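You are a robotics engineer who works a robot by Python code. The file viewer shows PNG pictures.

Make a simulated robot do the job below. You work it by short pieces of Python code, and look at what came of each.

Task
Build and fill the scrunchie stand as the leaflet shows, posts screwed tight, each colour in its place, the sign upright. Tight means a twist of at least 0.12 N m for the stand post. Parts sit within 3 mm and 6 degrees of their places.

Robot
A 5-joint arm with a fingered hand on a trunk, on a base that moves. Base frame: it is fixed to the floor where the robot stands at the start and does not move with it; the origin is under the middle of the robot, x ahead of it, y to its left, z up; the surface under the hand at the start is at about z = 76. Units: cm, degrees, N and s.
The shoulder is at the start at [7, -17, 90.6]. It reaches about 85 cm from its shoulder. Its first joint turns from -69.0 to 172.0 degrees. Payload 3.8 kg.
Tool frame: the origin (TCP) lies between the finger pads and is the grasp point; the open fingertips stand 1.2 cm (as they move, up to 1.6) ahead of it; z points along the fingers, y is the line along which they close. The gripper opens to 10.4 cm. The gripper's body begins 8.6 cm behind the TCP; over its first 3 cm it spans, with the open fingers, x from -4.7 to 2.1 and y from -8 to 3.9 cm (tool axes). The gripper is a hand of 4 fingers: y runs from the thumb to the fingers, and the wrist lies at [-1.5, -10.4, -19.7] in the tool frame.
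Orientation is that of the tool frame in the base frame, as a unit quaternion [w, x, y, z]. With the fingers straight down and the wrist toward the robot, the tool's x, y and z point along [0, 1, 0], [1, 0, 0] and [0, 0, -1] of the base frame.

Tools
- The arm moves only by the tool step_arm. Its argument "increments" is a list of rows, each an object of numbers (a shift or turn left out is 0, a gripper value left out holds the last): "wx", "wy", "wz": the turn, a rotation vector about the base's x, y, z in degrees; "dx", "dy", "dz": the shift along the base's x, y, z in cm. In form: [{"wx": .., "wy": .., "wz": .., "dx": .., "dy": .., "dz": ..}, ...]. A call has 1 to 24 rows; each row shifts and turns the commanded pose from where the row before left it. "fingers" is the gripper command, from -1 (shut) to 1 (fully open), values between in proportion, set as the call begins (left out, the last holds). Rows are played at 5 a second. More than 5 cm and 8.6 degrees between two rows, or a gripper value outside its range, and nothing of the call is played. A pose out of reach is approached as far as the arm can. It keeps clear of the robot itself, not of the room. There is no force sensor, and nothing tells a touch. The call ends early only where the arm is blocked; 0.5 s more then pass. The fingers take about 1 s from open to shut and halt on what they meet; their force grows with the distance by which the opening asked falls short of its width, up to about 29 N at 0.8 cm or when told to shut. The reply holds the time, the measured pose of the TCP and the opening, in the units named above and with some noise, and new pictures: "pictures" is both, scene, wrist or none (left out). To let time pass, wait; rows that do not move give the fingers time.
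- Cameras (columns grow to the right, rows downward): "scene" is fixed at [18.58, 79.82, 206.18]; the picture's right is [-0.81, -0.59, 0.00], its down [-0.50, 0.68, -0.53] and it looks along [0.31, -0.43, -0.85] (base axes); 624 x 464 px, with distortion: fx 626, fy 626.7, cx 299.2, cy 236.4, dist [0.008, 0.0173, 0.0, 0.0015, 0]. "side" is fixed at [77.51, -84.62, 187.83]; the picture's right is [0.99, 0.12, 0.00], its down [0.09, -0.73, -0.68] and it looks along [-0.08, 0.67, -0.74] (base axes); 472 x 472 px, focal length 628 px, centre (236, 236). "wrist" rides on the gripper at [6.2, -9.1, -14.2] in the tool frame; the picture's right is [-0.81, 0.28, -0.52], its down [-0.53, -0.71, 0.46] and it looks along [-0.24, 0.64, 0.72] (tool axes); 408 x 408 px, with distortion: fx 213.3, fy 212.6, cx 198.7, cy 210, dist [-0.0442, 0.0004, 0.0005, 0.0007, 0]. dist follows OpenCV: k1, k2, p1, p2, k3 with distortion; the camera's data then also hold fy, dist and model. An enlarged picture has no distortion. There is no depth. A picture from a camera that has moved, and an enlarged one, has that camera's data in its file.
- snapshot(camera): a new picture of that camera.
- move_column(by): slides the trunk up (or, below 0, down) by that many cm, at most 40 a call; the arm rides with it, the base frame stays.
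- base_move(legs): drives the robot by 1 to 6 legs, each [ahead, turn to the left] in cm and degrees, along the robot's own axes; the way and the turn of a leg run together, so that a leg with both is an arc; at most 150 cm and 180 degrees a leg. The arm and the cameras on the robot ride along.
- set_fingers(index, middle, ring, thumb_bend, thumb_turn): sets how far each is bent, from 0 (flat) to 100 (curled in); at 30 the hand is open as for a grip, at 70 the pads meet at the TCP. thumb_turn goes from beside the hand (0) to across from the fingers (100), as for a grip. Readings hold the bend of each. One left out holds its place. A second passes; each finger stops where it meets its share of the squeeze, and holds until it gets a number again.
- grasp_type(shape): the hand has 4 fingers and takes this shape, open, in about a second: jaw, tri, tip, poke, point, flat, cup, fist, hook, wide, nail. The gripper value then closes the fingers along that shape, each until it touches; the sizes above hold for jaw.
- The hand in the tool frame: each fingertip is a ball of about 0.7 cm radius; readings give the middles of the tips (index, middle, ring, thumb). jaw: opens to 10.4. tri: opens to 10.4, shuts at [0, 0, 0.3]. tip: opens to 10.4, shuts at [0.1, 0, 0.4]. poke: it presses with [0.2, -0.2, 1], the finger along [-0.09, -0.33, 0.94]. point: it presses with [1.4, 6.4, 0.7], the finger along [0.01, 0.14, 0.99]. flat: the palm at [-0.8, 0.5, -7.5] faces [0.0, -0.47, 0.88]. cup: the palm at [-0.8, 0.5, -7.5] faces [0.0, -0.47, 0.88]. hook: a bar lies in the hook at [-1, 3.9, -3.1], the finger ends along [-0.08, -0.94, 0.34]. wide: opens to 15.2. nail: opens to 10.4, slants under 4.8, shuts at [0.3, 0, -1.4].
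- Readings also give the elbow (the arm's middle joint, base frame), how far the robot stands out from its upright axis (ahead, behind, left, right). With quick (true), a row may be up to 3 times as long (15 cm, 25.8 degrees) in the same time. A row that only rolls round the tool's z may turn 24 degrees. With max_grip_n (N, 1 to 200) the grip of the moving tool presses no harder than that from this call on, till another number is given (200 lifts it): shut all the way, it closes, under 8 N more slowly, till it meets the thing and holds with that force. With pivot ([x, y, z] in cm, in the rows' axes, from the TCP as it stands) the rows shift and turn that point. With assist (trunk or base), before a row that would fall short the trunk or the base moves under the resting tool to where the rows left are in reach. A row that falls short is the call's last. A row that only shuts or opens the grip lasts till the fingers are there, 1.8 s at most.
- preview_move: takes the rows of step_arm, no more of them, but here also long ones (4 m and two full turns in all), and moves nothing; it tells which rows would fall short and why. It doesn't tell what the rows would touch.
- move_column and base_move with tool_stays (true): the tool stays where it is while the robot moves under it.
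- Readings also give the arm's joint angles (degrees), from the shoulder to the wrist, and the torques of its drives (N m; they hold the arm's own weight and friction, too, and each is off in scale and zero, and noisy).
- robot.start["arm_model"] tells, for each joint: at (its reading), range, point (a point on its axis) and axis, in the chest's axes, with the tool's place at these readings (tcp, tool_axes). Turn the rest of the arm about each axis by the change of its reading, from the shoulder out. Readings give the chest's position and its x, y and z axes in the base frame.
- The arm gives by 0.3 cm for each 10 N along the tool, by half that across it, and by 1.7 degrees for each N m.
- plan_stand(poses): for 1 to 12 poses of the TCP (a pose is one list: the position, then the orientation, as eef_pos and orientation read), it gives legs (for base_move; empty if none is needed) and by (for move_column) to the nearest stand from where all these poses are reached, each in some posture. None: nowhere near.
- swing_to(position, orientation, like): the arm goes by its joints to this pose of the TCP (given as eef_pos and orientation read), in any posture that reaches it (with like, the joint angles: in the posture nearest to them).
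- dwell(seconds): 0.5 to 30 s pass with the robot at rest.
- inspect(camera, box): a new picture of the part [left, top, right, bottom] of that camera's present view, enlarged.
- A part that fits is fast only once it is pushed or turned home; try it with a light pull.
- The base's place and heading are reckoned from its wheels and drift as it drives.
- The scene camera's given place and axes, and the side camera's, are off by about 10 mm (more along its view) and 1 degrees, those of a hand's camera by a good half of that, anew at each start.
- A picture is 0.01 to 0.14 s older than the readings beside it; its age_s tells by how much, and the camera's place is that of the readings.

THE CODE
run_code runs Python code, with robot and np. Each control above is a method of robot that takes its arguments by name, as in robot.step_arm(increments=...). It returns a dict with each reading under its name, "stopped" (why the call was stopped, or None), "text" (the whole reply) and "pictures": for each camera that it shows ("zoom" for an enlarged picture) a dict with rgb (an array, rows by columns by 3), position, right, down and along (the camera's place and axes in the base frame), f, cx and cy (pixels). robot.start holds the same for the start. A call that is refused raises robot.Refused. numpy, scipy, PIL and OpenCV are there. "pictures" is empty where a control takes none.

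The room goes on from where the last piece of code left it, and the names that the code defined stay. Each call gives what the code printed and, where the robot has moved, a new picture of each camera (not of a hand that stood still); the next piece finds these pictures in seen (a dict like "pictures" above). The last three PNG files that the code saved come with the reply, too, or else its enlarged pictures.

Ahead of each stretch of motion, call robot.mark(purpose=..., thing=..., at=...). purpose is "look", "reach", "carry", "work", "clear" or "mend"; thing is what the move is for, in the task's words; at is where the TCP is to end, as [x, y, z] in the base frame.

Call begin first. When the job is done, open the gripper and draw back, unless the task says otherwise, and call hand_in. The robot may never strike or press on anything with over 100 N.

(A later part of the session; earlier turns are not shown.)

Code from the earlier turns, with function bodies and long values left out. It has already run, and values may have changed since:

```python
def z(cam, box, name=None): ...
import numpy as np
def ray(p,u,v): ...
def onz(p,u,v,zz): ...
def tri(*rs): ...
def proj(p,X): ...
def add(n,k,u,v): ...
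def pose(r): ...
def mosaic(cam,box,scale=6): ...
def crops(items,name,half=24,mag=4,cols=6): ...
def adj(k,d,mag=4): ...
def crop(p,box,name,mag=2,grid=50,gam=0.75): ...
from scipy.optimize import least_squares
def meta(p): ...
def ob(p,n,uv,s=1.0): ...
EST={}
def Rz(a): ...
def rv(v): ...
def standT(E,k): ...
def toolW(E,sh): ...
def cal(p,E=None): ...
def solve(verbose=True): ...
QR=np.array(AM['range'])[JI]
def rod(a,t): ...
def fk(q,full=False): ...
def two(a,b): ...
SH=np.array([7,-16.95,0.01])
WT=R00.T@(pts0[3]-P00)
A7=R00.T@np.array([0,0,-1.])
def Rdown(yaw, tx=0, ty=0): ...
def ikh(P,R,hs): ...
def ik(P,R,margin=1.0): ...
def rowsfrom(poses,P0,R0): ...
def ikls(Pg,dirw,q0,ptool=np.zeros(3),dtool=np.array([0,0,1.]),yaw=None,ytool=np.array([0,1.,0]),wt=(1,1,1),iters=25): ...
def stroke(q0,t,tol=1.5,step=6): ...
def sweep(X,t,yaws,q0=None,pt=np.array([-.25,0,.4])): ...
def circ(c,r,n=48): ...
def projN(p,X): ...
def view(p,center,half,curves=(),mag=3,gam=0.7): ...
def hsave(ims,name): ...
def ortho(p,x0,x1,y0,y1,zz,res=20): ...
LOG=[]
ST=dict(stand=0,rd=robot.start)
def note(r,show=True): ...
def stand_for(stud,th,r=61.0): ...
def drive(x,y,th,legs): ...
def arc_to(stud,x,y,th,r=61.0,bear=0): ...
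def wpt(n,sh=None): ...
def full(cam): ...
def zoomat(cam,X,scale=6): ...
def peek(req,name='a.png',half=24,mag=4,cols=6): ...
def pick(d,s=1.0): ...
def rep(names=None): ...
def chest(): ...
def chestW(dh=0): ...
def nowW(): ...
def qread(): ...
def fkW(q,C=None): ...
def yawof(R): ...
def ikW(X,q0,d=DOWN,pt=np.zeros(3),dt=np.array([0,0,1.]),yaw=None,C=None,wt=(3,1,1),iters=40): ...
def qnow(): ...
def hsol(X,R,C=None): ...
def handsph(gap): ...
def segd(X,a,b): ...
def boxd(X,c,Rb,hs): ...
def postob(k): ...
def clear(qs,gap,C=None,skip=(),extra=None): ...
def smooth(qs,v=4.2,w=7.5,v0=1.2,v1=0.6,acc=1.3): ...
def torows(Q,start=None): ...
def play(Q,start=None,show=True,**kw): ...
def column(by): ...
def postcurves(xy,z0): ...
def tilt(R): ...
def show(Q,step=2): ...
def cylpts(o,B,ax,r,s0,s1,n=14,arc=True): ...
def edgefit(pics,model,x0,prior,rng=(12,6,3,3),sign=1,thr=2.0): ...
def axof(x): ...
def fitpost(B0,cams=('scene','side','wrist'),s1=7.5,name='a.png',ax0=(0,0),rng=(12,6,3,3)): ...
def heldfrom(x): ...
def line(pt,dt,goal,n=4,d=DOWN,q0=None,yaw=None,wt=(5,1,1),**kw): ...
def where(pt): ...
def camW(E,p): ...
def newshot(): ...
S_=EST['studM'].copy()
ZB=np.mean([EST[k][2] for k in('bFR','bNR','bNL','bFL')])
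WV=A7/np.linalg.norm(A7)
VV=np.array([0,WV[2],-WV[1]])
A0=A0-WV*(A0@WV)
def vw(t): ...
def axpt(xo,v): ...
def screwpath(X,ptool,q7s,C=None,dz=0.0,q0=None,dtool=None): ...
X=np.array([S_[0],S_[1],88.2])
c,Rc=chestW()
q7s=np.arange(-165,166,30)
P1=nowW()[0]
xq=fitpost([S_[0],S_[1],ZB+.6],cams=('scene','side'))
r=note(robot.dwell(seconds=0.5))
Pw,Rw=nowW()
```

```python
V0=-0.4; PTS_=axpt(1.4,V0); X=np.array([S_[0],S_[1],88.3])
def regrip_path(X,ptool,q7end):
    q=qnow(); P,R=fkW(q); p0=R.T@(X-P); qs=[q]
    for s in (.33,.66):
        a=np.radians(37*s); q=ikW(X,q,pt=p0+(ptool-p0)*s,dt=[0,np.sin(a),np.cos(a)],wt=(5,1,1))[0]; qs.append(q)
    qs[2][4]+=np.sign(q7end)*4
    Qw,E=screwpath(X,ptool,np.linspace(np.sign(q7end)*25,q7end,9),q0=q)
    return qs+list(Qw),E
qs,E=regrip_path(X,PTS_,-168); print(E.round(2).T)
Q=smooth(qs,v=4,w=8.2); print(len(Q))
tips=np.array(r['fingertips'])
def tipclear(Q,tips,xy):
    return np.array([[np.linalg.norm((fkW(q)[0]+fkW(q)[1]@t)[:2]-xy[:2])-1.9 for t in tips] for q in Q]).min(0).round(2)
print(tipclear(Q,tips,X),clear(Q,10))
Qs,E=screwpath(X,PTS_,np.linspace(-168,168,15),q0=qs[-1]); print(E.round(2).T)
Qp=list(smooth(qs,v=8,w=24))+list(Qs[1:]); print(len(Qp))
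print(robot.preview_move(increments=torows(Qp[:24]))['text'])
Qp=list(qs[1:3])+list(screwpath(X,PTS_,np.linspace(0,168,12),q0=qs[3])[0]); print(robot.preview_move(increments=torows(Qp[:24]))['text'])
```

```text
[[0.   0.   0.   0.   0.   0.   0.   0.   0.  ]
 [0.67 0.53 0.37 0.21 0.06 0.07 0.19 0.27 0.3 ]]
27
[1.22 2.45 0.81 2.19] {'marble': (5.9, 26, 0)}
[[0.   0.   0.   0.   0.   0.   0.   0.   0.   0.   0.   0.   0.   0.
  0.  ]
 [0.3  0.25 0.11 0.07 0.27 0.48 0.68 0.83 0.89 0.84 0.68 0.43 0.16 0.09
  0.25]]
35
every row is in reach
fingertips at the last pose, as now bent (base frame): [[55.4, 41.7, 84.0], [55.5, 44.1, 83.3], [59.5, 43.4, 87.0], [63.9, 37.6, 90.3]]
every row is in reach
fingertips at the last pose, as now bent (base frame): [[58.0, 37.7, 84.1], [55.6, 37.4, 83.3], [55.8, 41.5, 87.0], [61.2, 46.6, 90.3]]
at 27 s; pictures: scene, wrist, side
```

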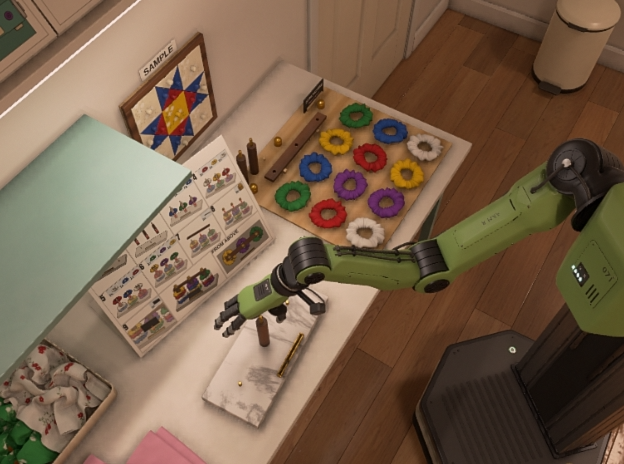

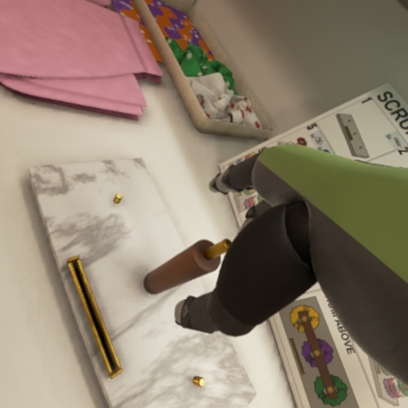

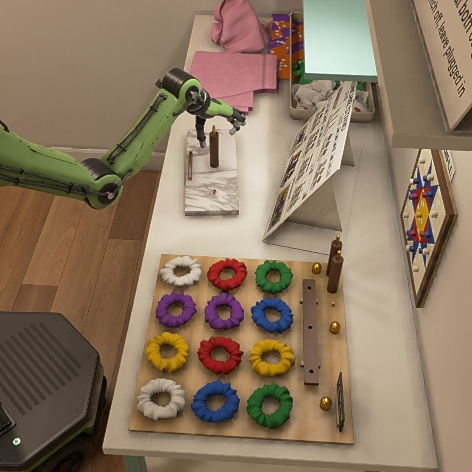

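```python
robot.mark(purpose="reach",thing="stand post",at=fkW(Q[-1])[0].round(1).tolist())
r=play(Q); print(r['fingertips'],r['bend'],[vw(t) for t in r['fingertips']])
newshot(); Pw,Rw=nowW(); print('post in hand',vw(Rw.T@(X-Pw)))
def look(X,half=(150,150),mag=1.4,cams=('scene','side','wrist'),curves=(),name='a.png',scale=6):
    Pw,Rw=nowW(); ims=[]
    for c in cams:
        p=zoomat(c,X,scale if c!='wrist' else 2.5)
        if p is not None: ims.append(view(cal(p),X,half,list(curves),mag))
    hsave(ims,name)
look(X-[0,0,3])
```

```text
t 33.1 stopped None P [60.97, 42.76, 88.23] gap 12.75 q [61.1, -0.7, 46.4, -107.3, -168.2] tq [18.41, -0.49, 5.15, -0.23, 0.09]
    ["joints allow a turn about the tool's z of: [0.0, 0.0]"]
   err [ 0.01  0.12 -0.07] [ 0.15 -0.03  0.12] world [60.13 43.56 88.23] yaw -140.4
[[0.91, 8.33, -1.09], [-1.15, 8.91, -0.59], [-3.13, 8.44, -1.17], [0.06, -5.83, 0.22]] [12.0, 12.0, 12.0, 33.0, 100.0] [array([2.41, 3.79, 4.14]), array([0.35, 3.95, 4.89]), array([-1.63,  3.92,  4.14]), array([ 1.56, -8.31, -3.33])]
post in hand [ 1.48 -0.32 -0.07]
at 33 s; pictures: scene, wrist, side, a.png
```

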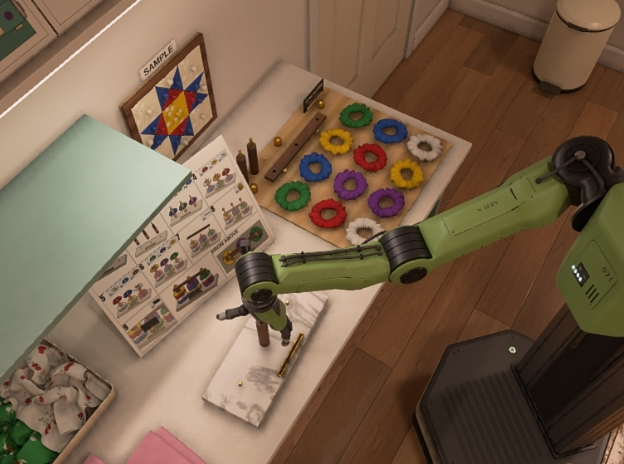

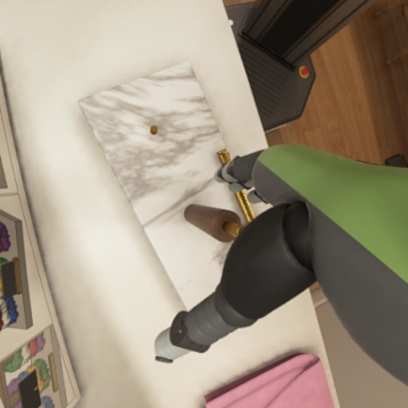

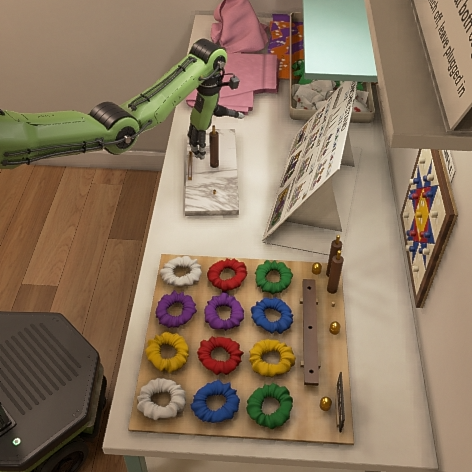

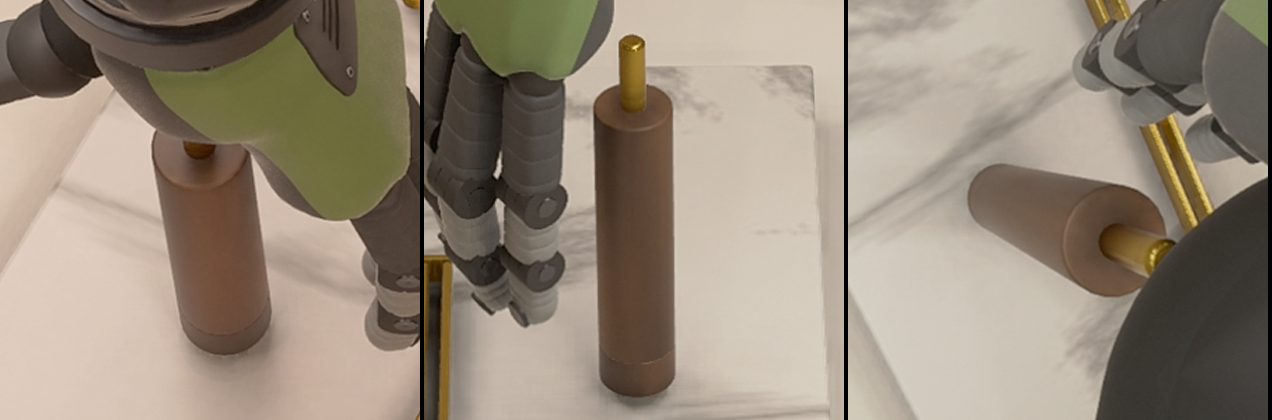

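```python
def fing(**kw):
    r=note(robot.set_fingers(**kw),False); pf(r); return r
def pf(r): print('t',r['t'],r['stopped'],r['bend'],[vw(t).tolist() for t in r['fingertips']],'tq',r['joint torques'][5:])
r=fing(index=22,middle=22,thumb_bend=78); print(r['text'][-300:])
for i in range(4):
    if r['bend'][3]>=75: break
    r=note(robot.dwell(seconds=0.5),False); pf(r)
```

```text
t 34.3 None [22.0, 22.0, 12.0, 81.0, 100.0] [[2.13, 2.22, 3.98], [0.42, 2.14, 4.6], [-1.63, 3.92, 4.14], [1.43, -5.14, -0.51]] tq [-0.2, 0.05]
, 5.19, -0.1, -0.2, 0.05]
elbow: [39.58, 19.94, 104.75]
trunk travel left (down, up): [-63.8, 30.2]
robot x, y, heading: [2.45, 1.47, 50.1]
stands out: [72.0, 27.2, 30.9, 30.9]
chest position: [2.49, 1.12, 118.53]
chest axes: [[0.6401, 0.7683, -0.0001], [-0.7683, 0.6401, 0.0001], [0.0001, 0.0, 1.0]]
at 34 s; pictures: scene, wrist, side
```

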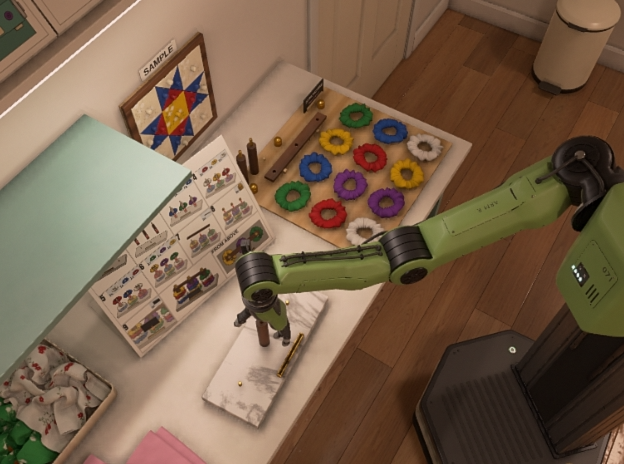

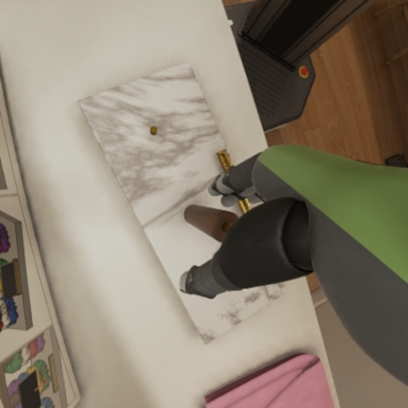

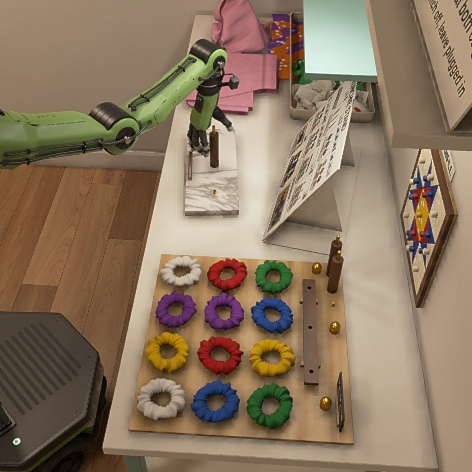

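```python
r=note(robot.dwell(seconds=0.5),False); pf(r); print(r['fingertips'])
newshot(); Pw,Rw=nowW()
look(X+[0,0,2],half=(190,190),mag=1.1,curves=[[Pw+Rw@np.array(t)] for t in r['fingertips']],scale=5)
```

```text
t 34.8 None [22.0, 22.0, 12.0, 79.0, 100.0] [[2.16, 2.13, 4.11], [0.41, 2.26, 4.48], [-1.63, 3.92, 4.14], [1.44, -4.77, -0.37]] tq [-0.18, 0.03]
[[0.66, 6.99, -0.12], [-1.09, 7.32, 0.1], [-3.13, 8.44, -1.17], [-0.06, -1.22, 0.45]]
at 35 s; pictures: scene, wrist, side, a.png
```

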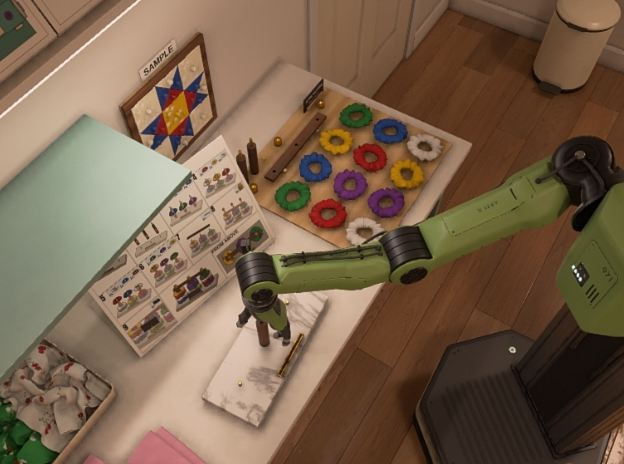

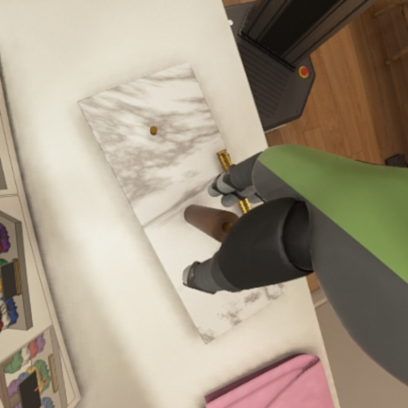

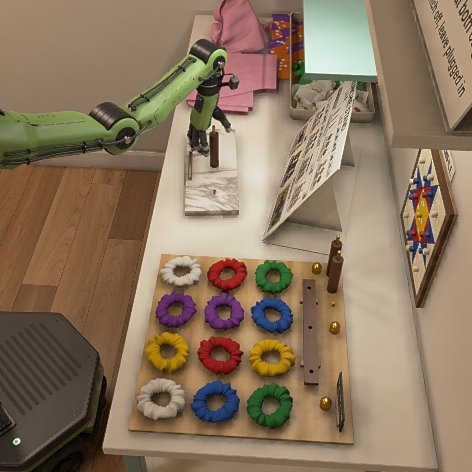

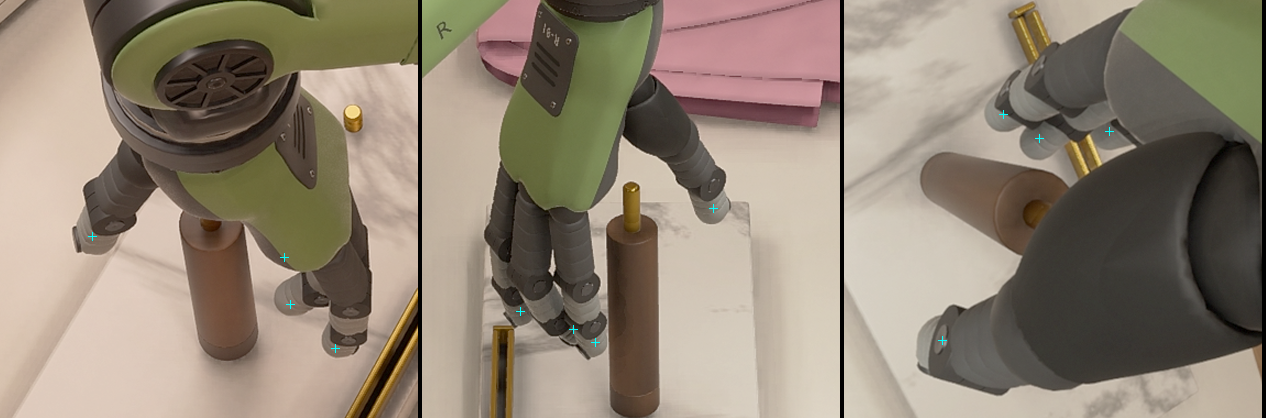

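```python
r=fing(thumb_bend=93); print(r['fingertips'])
```

```text
t 35.8 None [22.0, 22.0, 12.0, 95.0, 79.0] [[2.16, 2.13, 4.11], [0.41, 2.26, 4.48], [-1.63, 3.92, 4.14], [2.38, -1.7, 0.4]] tq [-1.12, 0.04]
[[0.66, 6.99, -0.12], [-1.09, 7.32, 0.1], [-3.13, 8.44, -1.17], [0.88, 1.7, -0.78]]
at 36 s; pictures: scene, wrist, side
```

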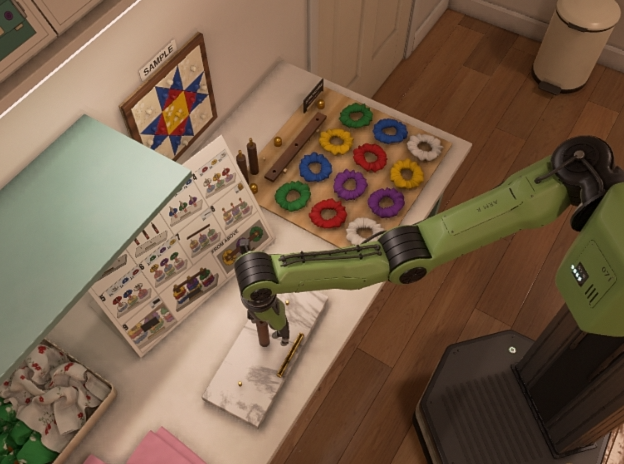

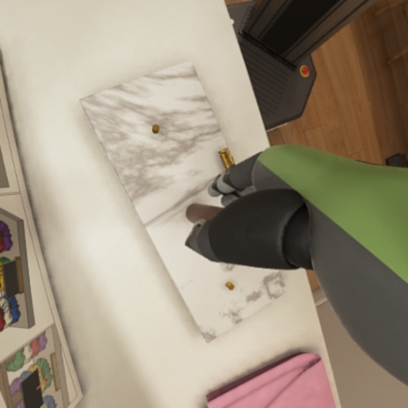

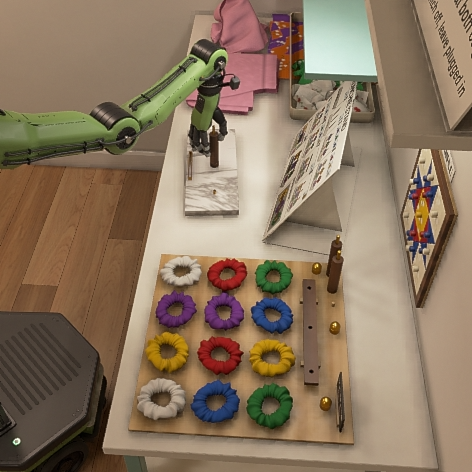

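```python
newshot(); Pw,Rw=nowW(); print('post in hand',vw(Rw.T@(X-Pw)))
xq=fitpost([S_[0],S_[1],ZB+.6],cams=('scene','side'),name=None); print(xq[:3]-[S_[0],S_[1],ZB])
look(X+[0,0,0],half=(130,150),mag=1.6,curves=[[Pw+Rw@np.array(t)] for t in r['fingertips']],scale=6)
print(peek(dict(scene=['studL','studR'],side=['studL','studR']),name='b.png',half=20,mag=3))
```

```text
post in hand [ 1.27 -0.19 -0.24]
post bottom [57.643 41.541 78.898] lean deg [ 0.1  -0.17] r 1.188 0.03 [42, 41]
[-0.017  0.024  0.599]
['sc:studL', 'sc:studR', 'si:studL', 'si:studR']
at 36 s; pictures: a.png, b.png
```

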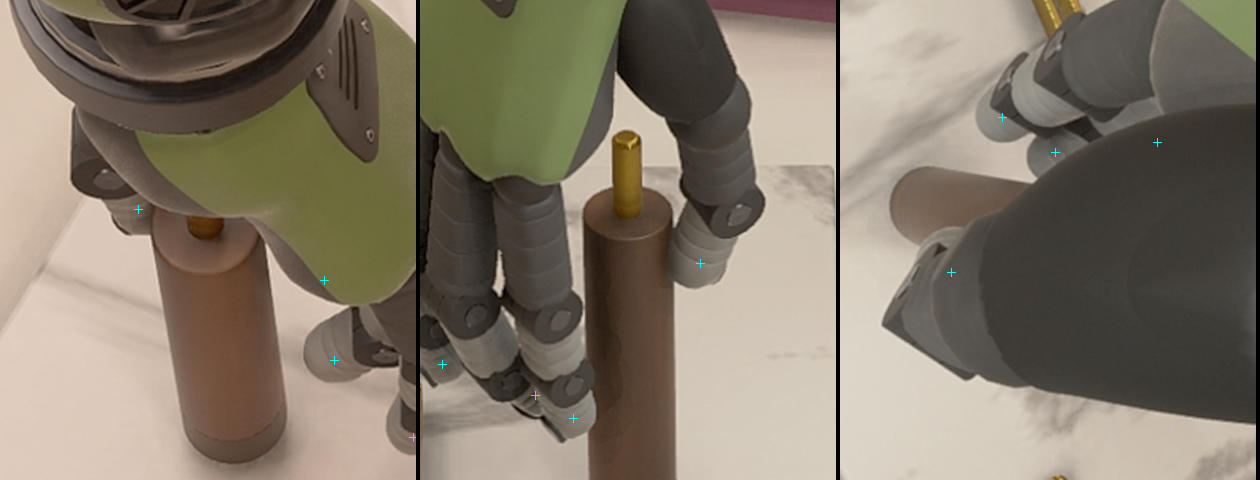

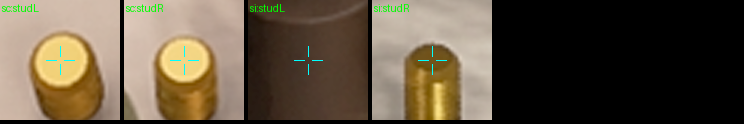

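```python
robot.mark(purpose="work",thing="stand post",at=nowW()[0].round(1).tolist())
r=fing(index=45,middle=45); print(r['fingertips'])
newshot(); Pw,Rw=nowW(); print('post in hand',vw(Rw.T@(X-Pw)),'cmd-meas',ST['cmd'][0]-pose(r)[0])
xq=fitpost([S_[0],S_[1],ZB+.6],cams=('scene','side'),name=None,s1=4); print(xq[:3]-[S_[0],S_[1],ZB])
```

```text
t 37.3 None [33.0, 30.0, 12.0, 99.0, 77.0] [[2.26, 0.7, 3.7], [0.28, 0.98, 4.02], [-1.63, 3.92, 4.14], [2.54, -1.57, 0.47]] tq [-0.11, 0.0]
[[0.76, 5.6, 0.41], [-1.22, 6.02, 0.5], [-3.13, 8.44, -1.17], [1.04, 1.84, -0.8]]
post in hand [ 1.28 -0.41 -0.05] cmd-meas [-0.06   0.089  0.056]
post bottom [57.64  41.543 78.894] lean deg [ 0.24 -0.26] r 1.186 0.05 [39, 42]
[-0.02   0.026  0.595]
at 37 s; pictures: scene, wrist, side, 228_zoom.png, 229_zoom.png
```

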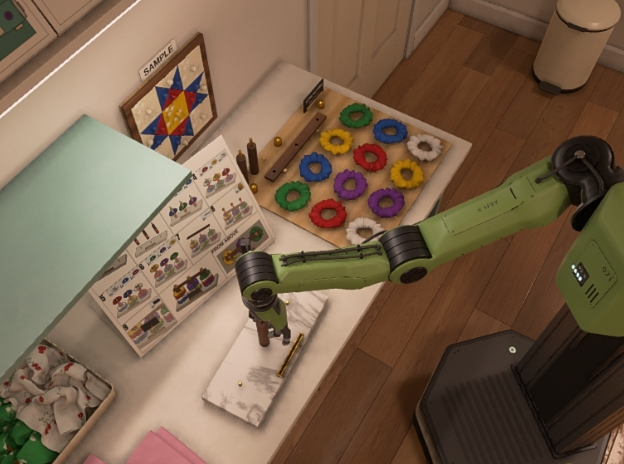

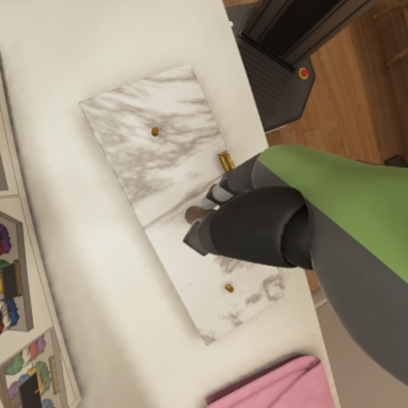

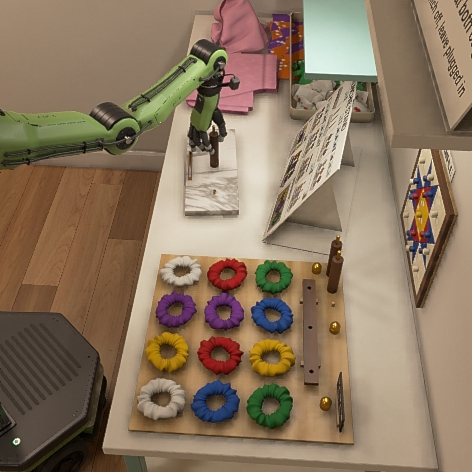

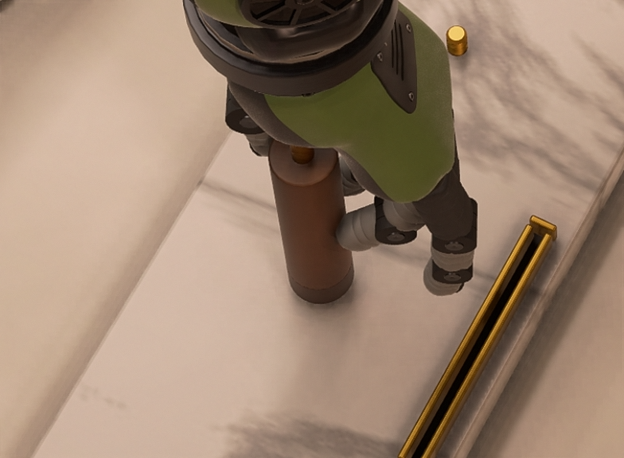

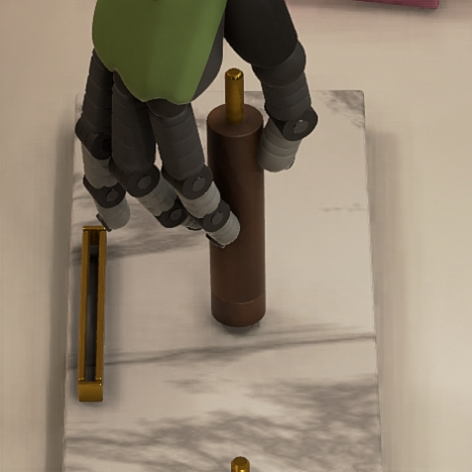

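```python
def turn(a,b,X,ptool,dz=0.0,w=8.2,start=None,**kw):
    n=max(3,int(abs(b-a)/15)+1)
    Qw,E=screwpath(X,ptool,np.linspace(a,b,n),dz=dz,q0=qread())
    assert E[:,0].max()<.06 and E[:,1].max()<1.7,E
    return play(smooth(Qw,v=4,w=w,v0=2,v1=1.5),start=start or ST['cmd'],**kw)
def gap(stud,s1=4,z0=.4,name=None,cams=('scene','side')):
    newshot(); S_=EST[stud]; x=fitpost([S_[0],S_[1],ZB+z0],cams=cams,name=name,s1=s1,rng=(9,5,3,3)); print('   gap',(x[:3]-[S_[0],S_[1],ZB]).round(3)); return x[2]-ZB
robot.mark(purpose="work",thing="stand post",at=[57.7,41.5,88.2])
r=turn(-168,-50,X,PTS_,dz=-.07); pf(r); g=gap('studM',name='a.png')
```

```text
t 41.0 stopped None P [58.56, 37.81, 88.25] gap 2.2 q [65.7, 0.7, 36.3, -102.0, -50.3] tq [21.13, 2.75, 5.52, 0.19, -0.05]
    ["joints allow a turn about the tool's z of: [0.0, 0.0]"]
   err [-0.3   0.15  0.  ] [-0.03  0.11  0.67] world [57.81 38.57 88.25] yaw 100.7
t 41.0 None [34.0, 29.0, 12.0, 98.0, 78.0] [[2.12, 0.65, 3.5], [0.34, 1.1, 4.11], [-1.63, 3.92, 4.14], [2.56, -1.45, 0.49]] tq [0.19, -0.05]
post bottom [57.641 41.55  78.854] lean deg [ 0.43 -0.65] r 1.186 0.09 [30, 42]
   gap [-0.018  0.033  0.554]
at 41 s; pictures: scene, wrist, side, a.png
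```

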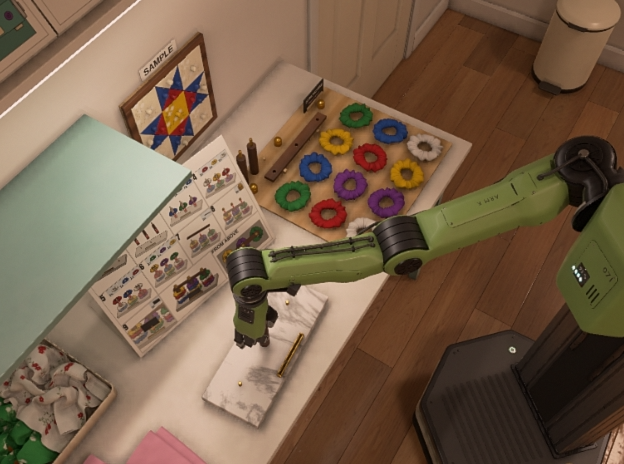

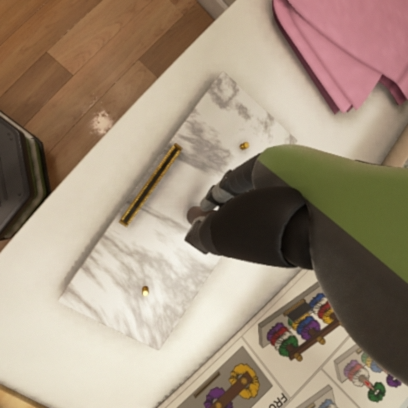

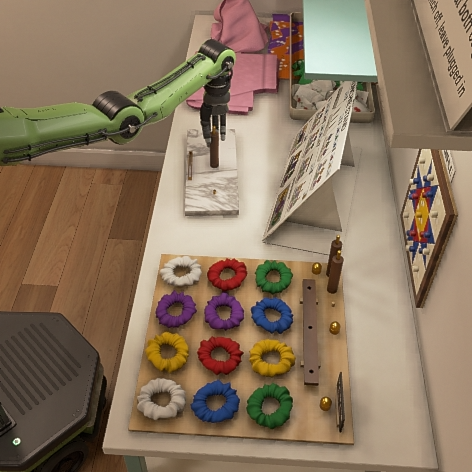

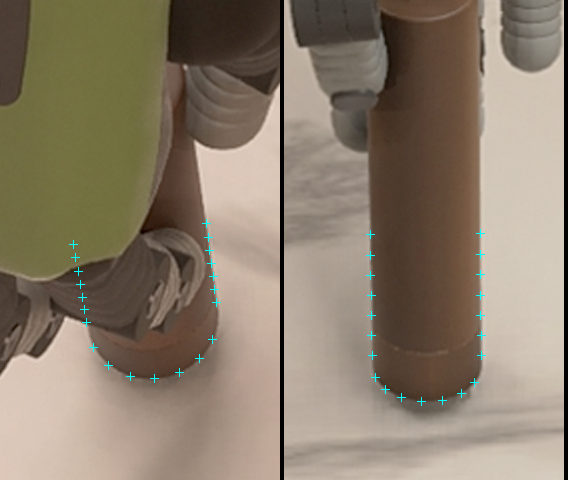

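```python
r=turn(-50,168,X-[0,0,.05],axpt(1.35,-.45),dz=-.07); pf(r); g=gap('studM')
print(peek(dict(scene=['studL','studR'],side=['studR']),name='b.png',half=20,mag=3))
```

```text
t 47.5 stopped None P [60.29, 43.29, 88.27] gap 2.08 q [59.5, -0.2, 49.3, -108.9, 167.1] tq [19.49, -4.25, 5.07, -0.16, 0.04]
    ["joints allow a turn about the tool's z of: [0.0, 0.0]"]
   err [ 0.28 -0.13  0.09] [-0.17  0.04  0.53] world [59.45 44.08 88.27] yaw -116.0
t 47.5 None [35.0, 29.0, 12.0, 98.0, 78.0] [[2.18, 0.49, 3.48], [0.24, 0.99, 3.94], [-1.63, 3.92, 4.14], [2.53, -1.45, 0.5]] tq [-0.16, 0.04]
post bottom [57.641 41.541 78.782] lean deg [ 0.24 -0.39] r 1.188 0.06 [42, 42]
   gap [-0.018  0.025  0.483]
['sc:studL', 'sc:studR', 'si:studR']
at 47 s; pictures: scene, wrist, side, b.png
```

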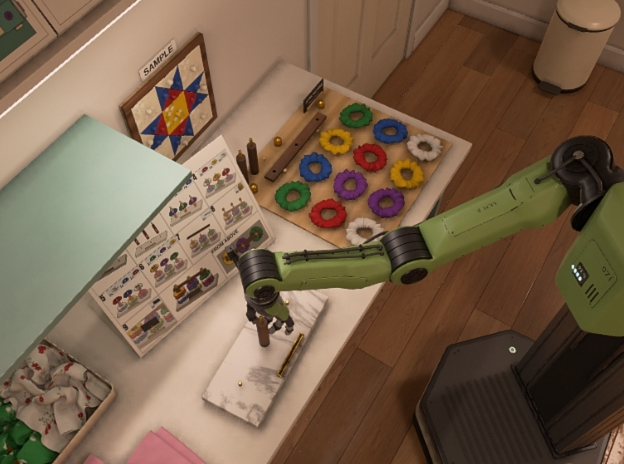

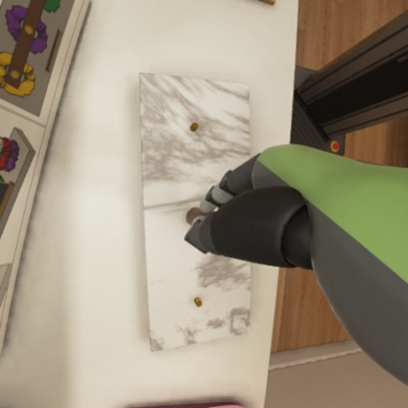

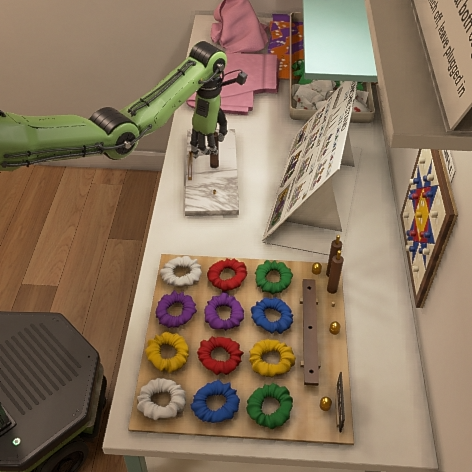

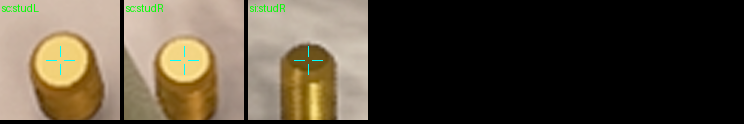

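```python
PTS_=axpt(1.6,-1.05)
def rewind(a,b,X,p_from,p_to):
    n=max(3,int(abs(b-a)/15)+1); q7=np.linspace(a,b,n); out=[]; q=qread()
    for i,qq in enumerate(q7):
        w=min(1,i/3); Qw,E=screwpath(X,p_from+(p_to-p_from)*w,[qq],q0=q); q=Qw[0]; out.append(q)
        assert E[0,0]<.08 and E[0,1]<2.5,(qq,E)
    return play(smooth(out,v=4,w=17,v0=1.5,v1=1.0),start=ST['cmd'],quick=True)
X=np.array([S_[0]-.018,S_[1]+.025,88.25])
print(screwpath(X,PTS_,np.linspace(-168,168,15),q0=qread())[1].round(2).T)
robot.mark(purpose="reach",thing="stand post",at=[60.1,43.5,88.2])
r=fing(index=22,middle=22,thumb_bend=80)
Pw,Rw=nowW(); ph=vw(Rw.T@(X-Pw)); d=[np.linalg.norm(vw(t)[:2]-ph[:2]).round(2) for t in r['fingertips']]; print(ph,d)
if min(d)>2.2:
    r=rewind(168,-168,X,axpt(1.35,-.45),PTS_); pf(r)
    Pw,Rw=nowW(); print(vw(Rw.T@(X-Pw)))
```

```text
[[0.   0.   0.   0.   0.   0.   0.   0.   0.   0.   0.   0.   0.   0.
  0.  ]
 [0.48 0.5  0.38 0.17 0.06 0.31 0.58 0.83 1.02 1.08 0.98 0.72 0.37 0.
  0.31]]
t 48.7 None [23.0, 22.0, 12.0, 33.0, 73.0] [[2.32, 1.97, 3.98], [0.19, 2.07, 4.54], [-1.63, 3.92, 4.14], [3.04, -3.18, 0.24]] tq [-0.12, 0.04]
[ 1.34 -0.52 -0.13] [np.float64(2.68), np.float64(2.83), np.float64(5.34), np.float64(3.16)]
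t 55.1 stopped None P [60.42, 42.41, 88.14] gap 5.61 q [59.3, -0.9, 49.7, -108.9, -168.7] tq [18.64, -0.45, 5.01, -0.11, 0.22]
    ["joints allow a turn about the tool's z of: [0.0, 0.0]"]
   err [ 0.12 -0.01 -0.11] [ 0.06 -0.13  0.57] world [59.59 43.2  88.14] yaw -139.7
t 55.1 None [22.0, 22.0, 12.0, 86.0, 73.0] [[2.25, 2.21, 3.92], [0.26, 2.09, 4.51], [-1.63, 3.92, 4.14], [3.13, -3.57, -0.07]] tq [-0.11, 0.22]
[ 1.49 -0.97 -0.11]
at 55 s; pictures: scene, wrist, side
```

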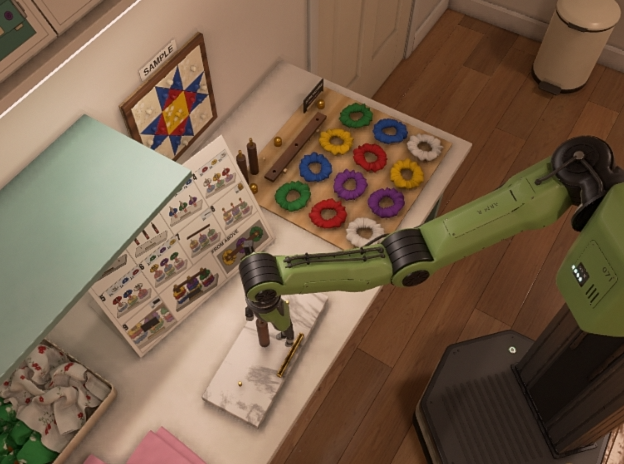

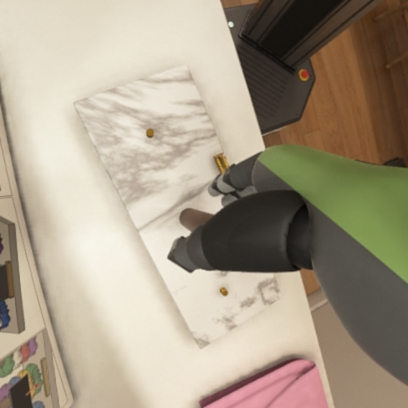

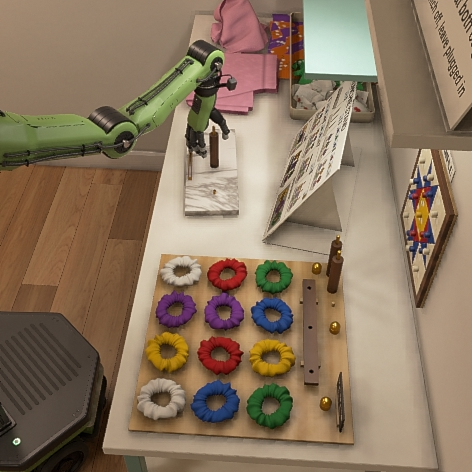

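```python
r=fing(index=27,middle=27,thumb_bend=80,thumb_turn=100)
robot.mark(purpose="work",thing="stand post",at=[57.7,41.5,88.2])
if abs(vw(r['fingertips'][3])[0]-1.5)<.6:
    r=fing(index=50,middle=50,thumb_bend=100,thumb_turn=100)
    Pw,Rw=nowW(); ph=vw(Rw.T@(X-Pw)); print(ph,[np.linalg.norm(vw(t)[:2]-ph[:2]).round(2) for t in r['fingertips']],r['joint torques'],ST['cmd'][0]-pose(r)[0])
```

```text
t 56.5 None [27.0, 27.0, 12.0, 90.0, 84.0] [[2.26, 1.42, 3.9], [0.43, 1.39, 4.19], [-1.63, 3.92, 4.14], [1.88, -3.13, -0.01]] tq [-0.28, 0.08]
t 57.8 None [32.0, 37.0, 12.0, 83.0, 100.0] [[2.19, 0.69, 3.73], [0.24, 0.01, 3.44], [-1.63, 3.92, 4.14], [2.04, -2.63, 0.3]] tq [-1.48, 0.14]
[ 1.7  -0.69 -0.04] [np.float64(1.46), np.float64(1.62), np.float64(5.69), np.float64(1.97)] [16.1, -0.35, -0.07, 3.53, -0.03, -1.48, 0.14] [-0.197 -0.319  0.036]
at 58 s; pictures: scene, wrist, side
```

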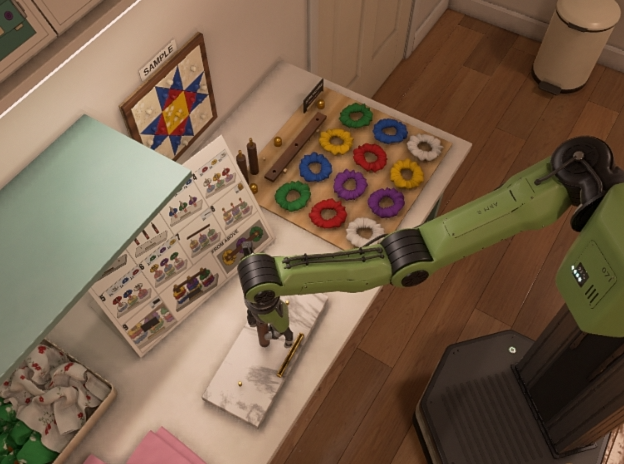

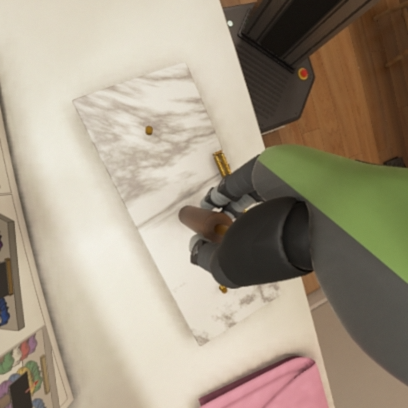

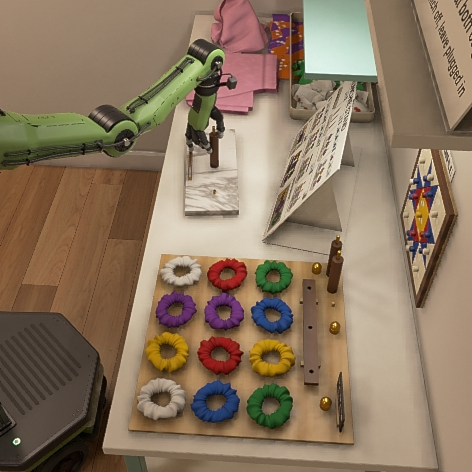

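```python
pcur=axpt(1.62,-.78)
r=turn(-168,168,X,pcur,dz=-.11); pf(r); g=gap('studM')
Pw,Rw=nowW(); print(vw(Rw.T@(X-Pw)))
print([ (l['joint angles'][6],l['joint torques'][1],l['joint torques'][5],l['joint torques'][6]) for l in LOG[-2:]])
```

```text
t 67.4 stopped None P [59.63, 43.38, 88.19] gap 3.18 q [58.9, -0.6, 50.7, -109.9, 167.8] tq [16.77, -0.22, 4.04, -0.71, 0.08]
    ["joints allow a turn about the tool's z of: [0.0, 0.0]"]
   err [0.04 0.1  0.05] [-0.17  0.12  0.16] world [58.78 44.15 88.19] yaw -116.3
t 67.4 None [32.0, 37.0, 12.0, 84.0, 100.0] [[2.42, 0.57, 3.6], [0.18, 0.09, 3.43], [-1.63, 3.92, 4.14], [1.66, -2.48, 0.27]] tq [-0.71, 0.08]
post bottom [57.636 41.538 78.666] lean deg [ 0.4 -0.3] r 1.186 0.04 [37, 42]
   gap [-0.023  0.022  0.367]
[ 1.63 -0.68 -0.05]
[(3.6, 1.08, 0.13, 0.11), (167.8, -0.22, -0.71, 0.08)]
at 67 s; pictures: scene, wrist, side, 252_zoom.png, 253_zoom.png
```

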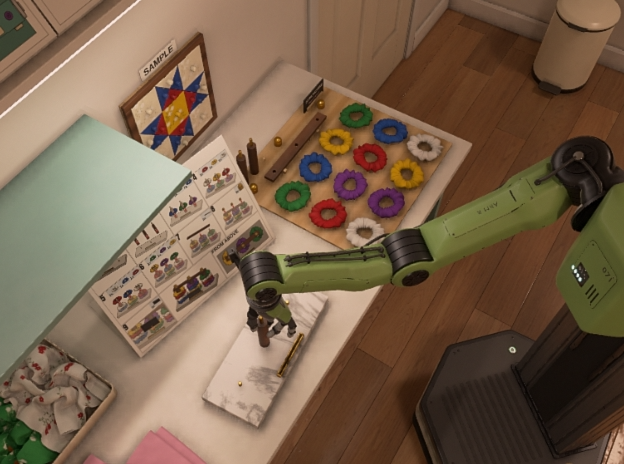

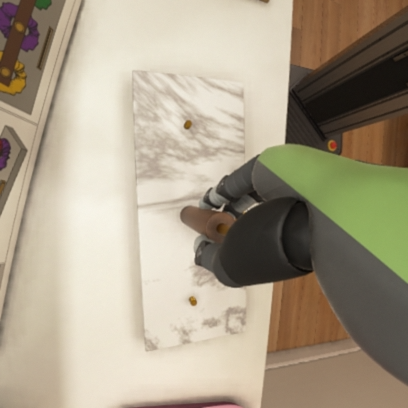

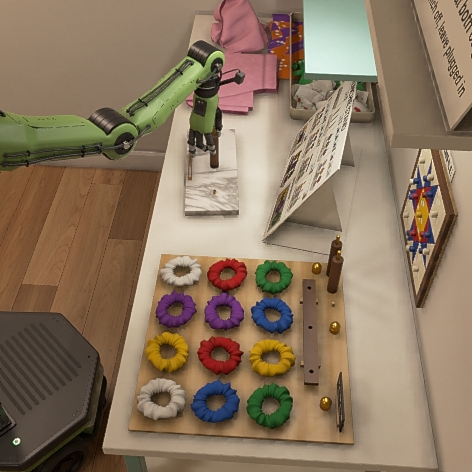

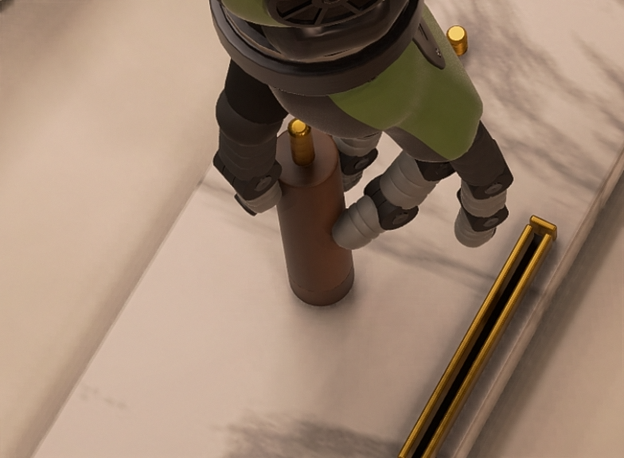

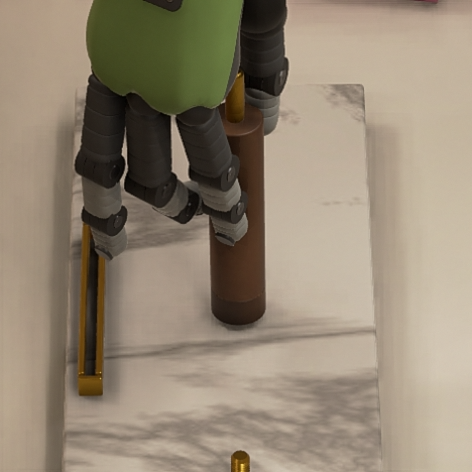

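```python
PTS_=axpt(1.48,-.85)
def inhand(r,X):
    Pw,Rw=nowW(); ph=vw(Rw.T@(X-Pw)); return ph,[float(np.linalg.norm(vw(t)[:2]-ph[:2]).round(2)) for t in r['fingertips']]
def regrip(X,a,b,pfrom):
    robot.mark(purpose="reach",thing="stand post",at=X.round(1).tolist())
    r=fing(index=24,middle=24,thumb_bend=79,thumb_turn=100); ph,d=inhand(r,X); print('   open',ph,d)
    assert min(d)>2.15
    r=rewind(a,b,X,pfrom,PTS_)
    return grip(X)
def grip(X):
    robot.mark(purpose="work",thing="stand post",at=X.round(1).tolist())
    r=fing(index=50,middle=50,thumb_bend=100,thumb_turn=100); ph,d=inhand(r,X); print('   shut',ph,d,r['joint torques'])
    assert max(d[0],d[1],d[3])<2.15
    return r
for k in range(2):
    X=np.array([X[0],X[1],ZB+g+9.4])
    regrip(X,168,-168,pcur); pcur=PTS_
    r=turn(-168,168,X,pcur,dz=-.11); pf(r); g=gap('studM')
```

```text
t 68.6 None [27.0, 24.0, 12.0, 77.0, 100.0] [[2.21, 1.66, 3.93], [0.26, 1.88, 4.32], [-1.63, 3.92, 4.14], [1.82, -2.83, 0.15]] tq [-0.24, -0.01]
   open [ 1.6  -0.85  0.01] [2.58, 3.04, 5.76, 1.99]
Traceback (most recent call last):
  File "code53", line 18, in <module>
    regrip(X,168,-168,pcur); pcur=PTS_
    ~~~~~~^^^^^^^^^^^^^^^^^
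  File "code53", line 8, in regrip
    assert min(d)>2.15
           ^^^^^^^^^^^
AssertionError
at 69 s; pictures: scene, wrist, side
```

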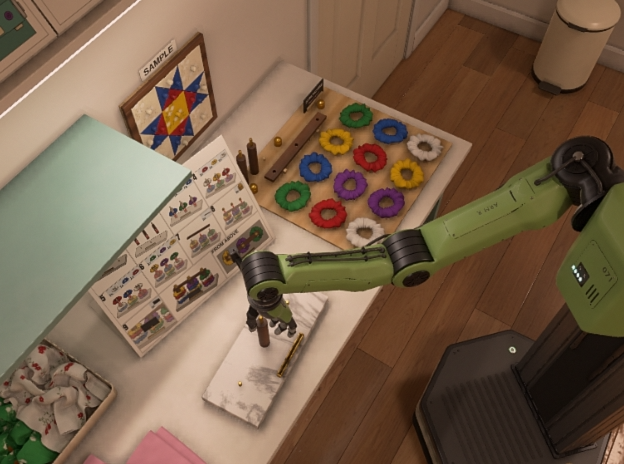

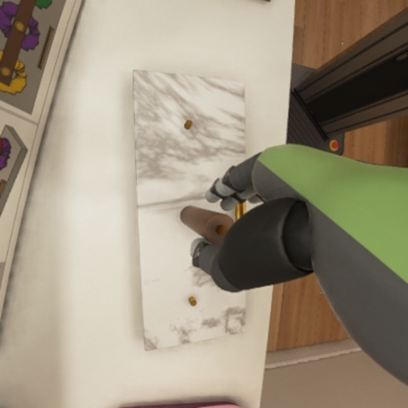

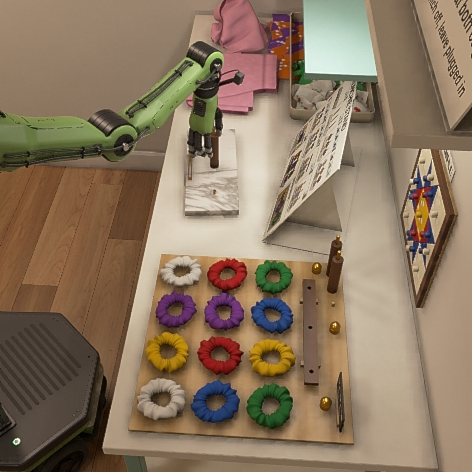

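```python
def regrip(X,a,b,pfrom):
    robot.mark(purpose="reach",thing="stand post",at=X.round(1).tolist())
    r=fing(index=24,middle=24,thumb_bend=70,thumb_turn=100); ph,d=inhand(r,X); print('   open',ph,d)
    assert min(d)>2.15
    r=rewind(a,b,X,pfrom,PTS_)
    return grip(X)
for k in range(2):
    X=np.array([X[0],X[1],ZB+g+9.4])
    regrip(X,168,-168,pcur); pcur=PTS_
    r=turn(-168,168,X,pcur,dz=-.11); pf(r); g=gap('studM')
```

```text
t 69.5 None [24.0, 24.0, 12.0, 73.0, 100.0] [[2.19, 1.88, 3.97], [0.44, 1.91, 4.44], [-1.63, 3.92, 4.14], [1.49, -4.37, -0.21]] tq [-0.11, 0.04]
   open [ 1.61 -0.87  0.  ] [2.81, 3.02, 5.78, 3.5]
t 75.7 stopped None P [60.44, 42.53, 88.03] gap 6.05 q [60.1, -0.9, 47.8, -108.1, -168.5] tq [19.19, -1.02, 4.42, -0.1, 0.11]
    ["joints allow a turn about the tool's z of: [0.0, 0.0]"]
   err [-0.1   0.08 -0.03] [-0.13  0.19  0.57] world [59.61 43.32 88.03] yaw -139.8
t 77.0 None [33.0, 35.0, 12.0, 97.0, 69.0] [[2.22, 0.76, 3.69], [0.27, 0.12, 3.5], [-1.63, 3.92, 4.14], [3.26, -1.32, 0.2]] tq [-0.12, 0.07]
   shut [ 1.45 -0.76 -0.13] [1.7, 1.47, 5.6, 1.89] [19.36, -1.96, 0.01, 5.61, -0.13, -0.12, 0.07]
t 86.6 stopped None P [59.9, 42.85, 87.9] gap 1.79 q [58.2, -0.2, 51.8, -110.2, 166.6] tq [19.99, -5.73, 5.25, 0.62, -0.08]
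    ["joints allow a turn about the tool's z of: [0.0, 0.0]"]
   err [ 0.21 -0.3  -0.06] [-0.23  0.05  1.1 ] world [59.06 43.63 87.9 ] yaw -115.4
t 86.6 None [36.0, 35.0, 12.0, 100.0, 76.0] [[2.3, 0.07, 3.46], [0.29, 0.33, 3.51], [-1.63, 3.92, 4.14], [2.75, -1.01, 0.37]] tq [0.62, -0.08]
post bottom [57.637 41.54  78.555] lean deg [ 0.36 -0.27] r 1.187 0.02 [42, 42]
   gap [-0.023  0.024  0.255]
t 87.8 None [25.0, 24.0, 12.0, 77.0, 90.0] [[2.22, 1.72, 4.01], [0.37, 1.69, 4.41], [-1.63, 3.92, 4.14], [3.8, -4.39, -0.24]] tq [-0.13, 0.0]
   open [ 1.43 -0.78 -0.08] [2.62, 2.69, 5.61, 4.32]
t 94.1 stopped None P [60.4, 42.51, 88.0] gap 6.37 q [59.9, -0.9, 48.0, -108.2, -168.6] tq [18.83, -1.14, 4.91, -0.12, 0.02]
    ["joints allow a turn about the tool's z of: [0.0, 0.0]"]
   err [-0.14  0.06  0.05] [-0.14  0.16  0.67] world [59.57 43.3  88.  ] yaw -139.7
t 95.4 None [34.0, 36.0, 12.0, 100.0, 74.0] [[2.2, 0.25, 3.53], [0.33, 0.22, 3.51], [-1.63, 3.92, 4.14], [2.85, -0.63, 0.4]] tq [1.3, -0.19]
   shut [ 1.21 -1.13 -0.1 ] [1.7, 1.61, 5.79, 1.71] [20.13, -4.77, 0.0, 6.11, -0.06, 1.3, -0.19]
t 104.8 stopped None P [59.97, 42.78, 87.83] gap 1.82 q [58.2, -0.2, 51.4, -109.9, 166.4] tq [19.41, -6.66, 6.06, 0.7, -0.1]
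    ["joints allow a turn about the tool's z of: [0.0, 0.0]"]
   err [ 0.28 -0.37 -0.02] [-0.22  0.08  1.35] world [59.13 43.56 87.83] yaw -115.2
t 104.8 None [36.0, 36.0, 12.0, 100.0, 77.0] [[2.13, 0.15, 3.34], [0.38, 0.26, 3.38], [-1.63, 3.92, 4.14], [2.64, -1.22, 0.35]] tq [0.7, -0.1]
post bottom [57.628 41.546 78.46 ] lean deg [ 0.58 -0.56] r 1.188 0.07 [42, 42]
   gap [-0.032  0.03   0.161]
at 105 s; pictures: scene, wrist, side, 264_zoom.png, 271_zoom.png, 272_zoom.png
```

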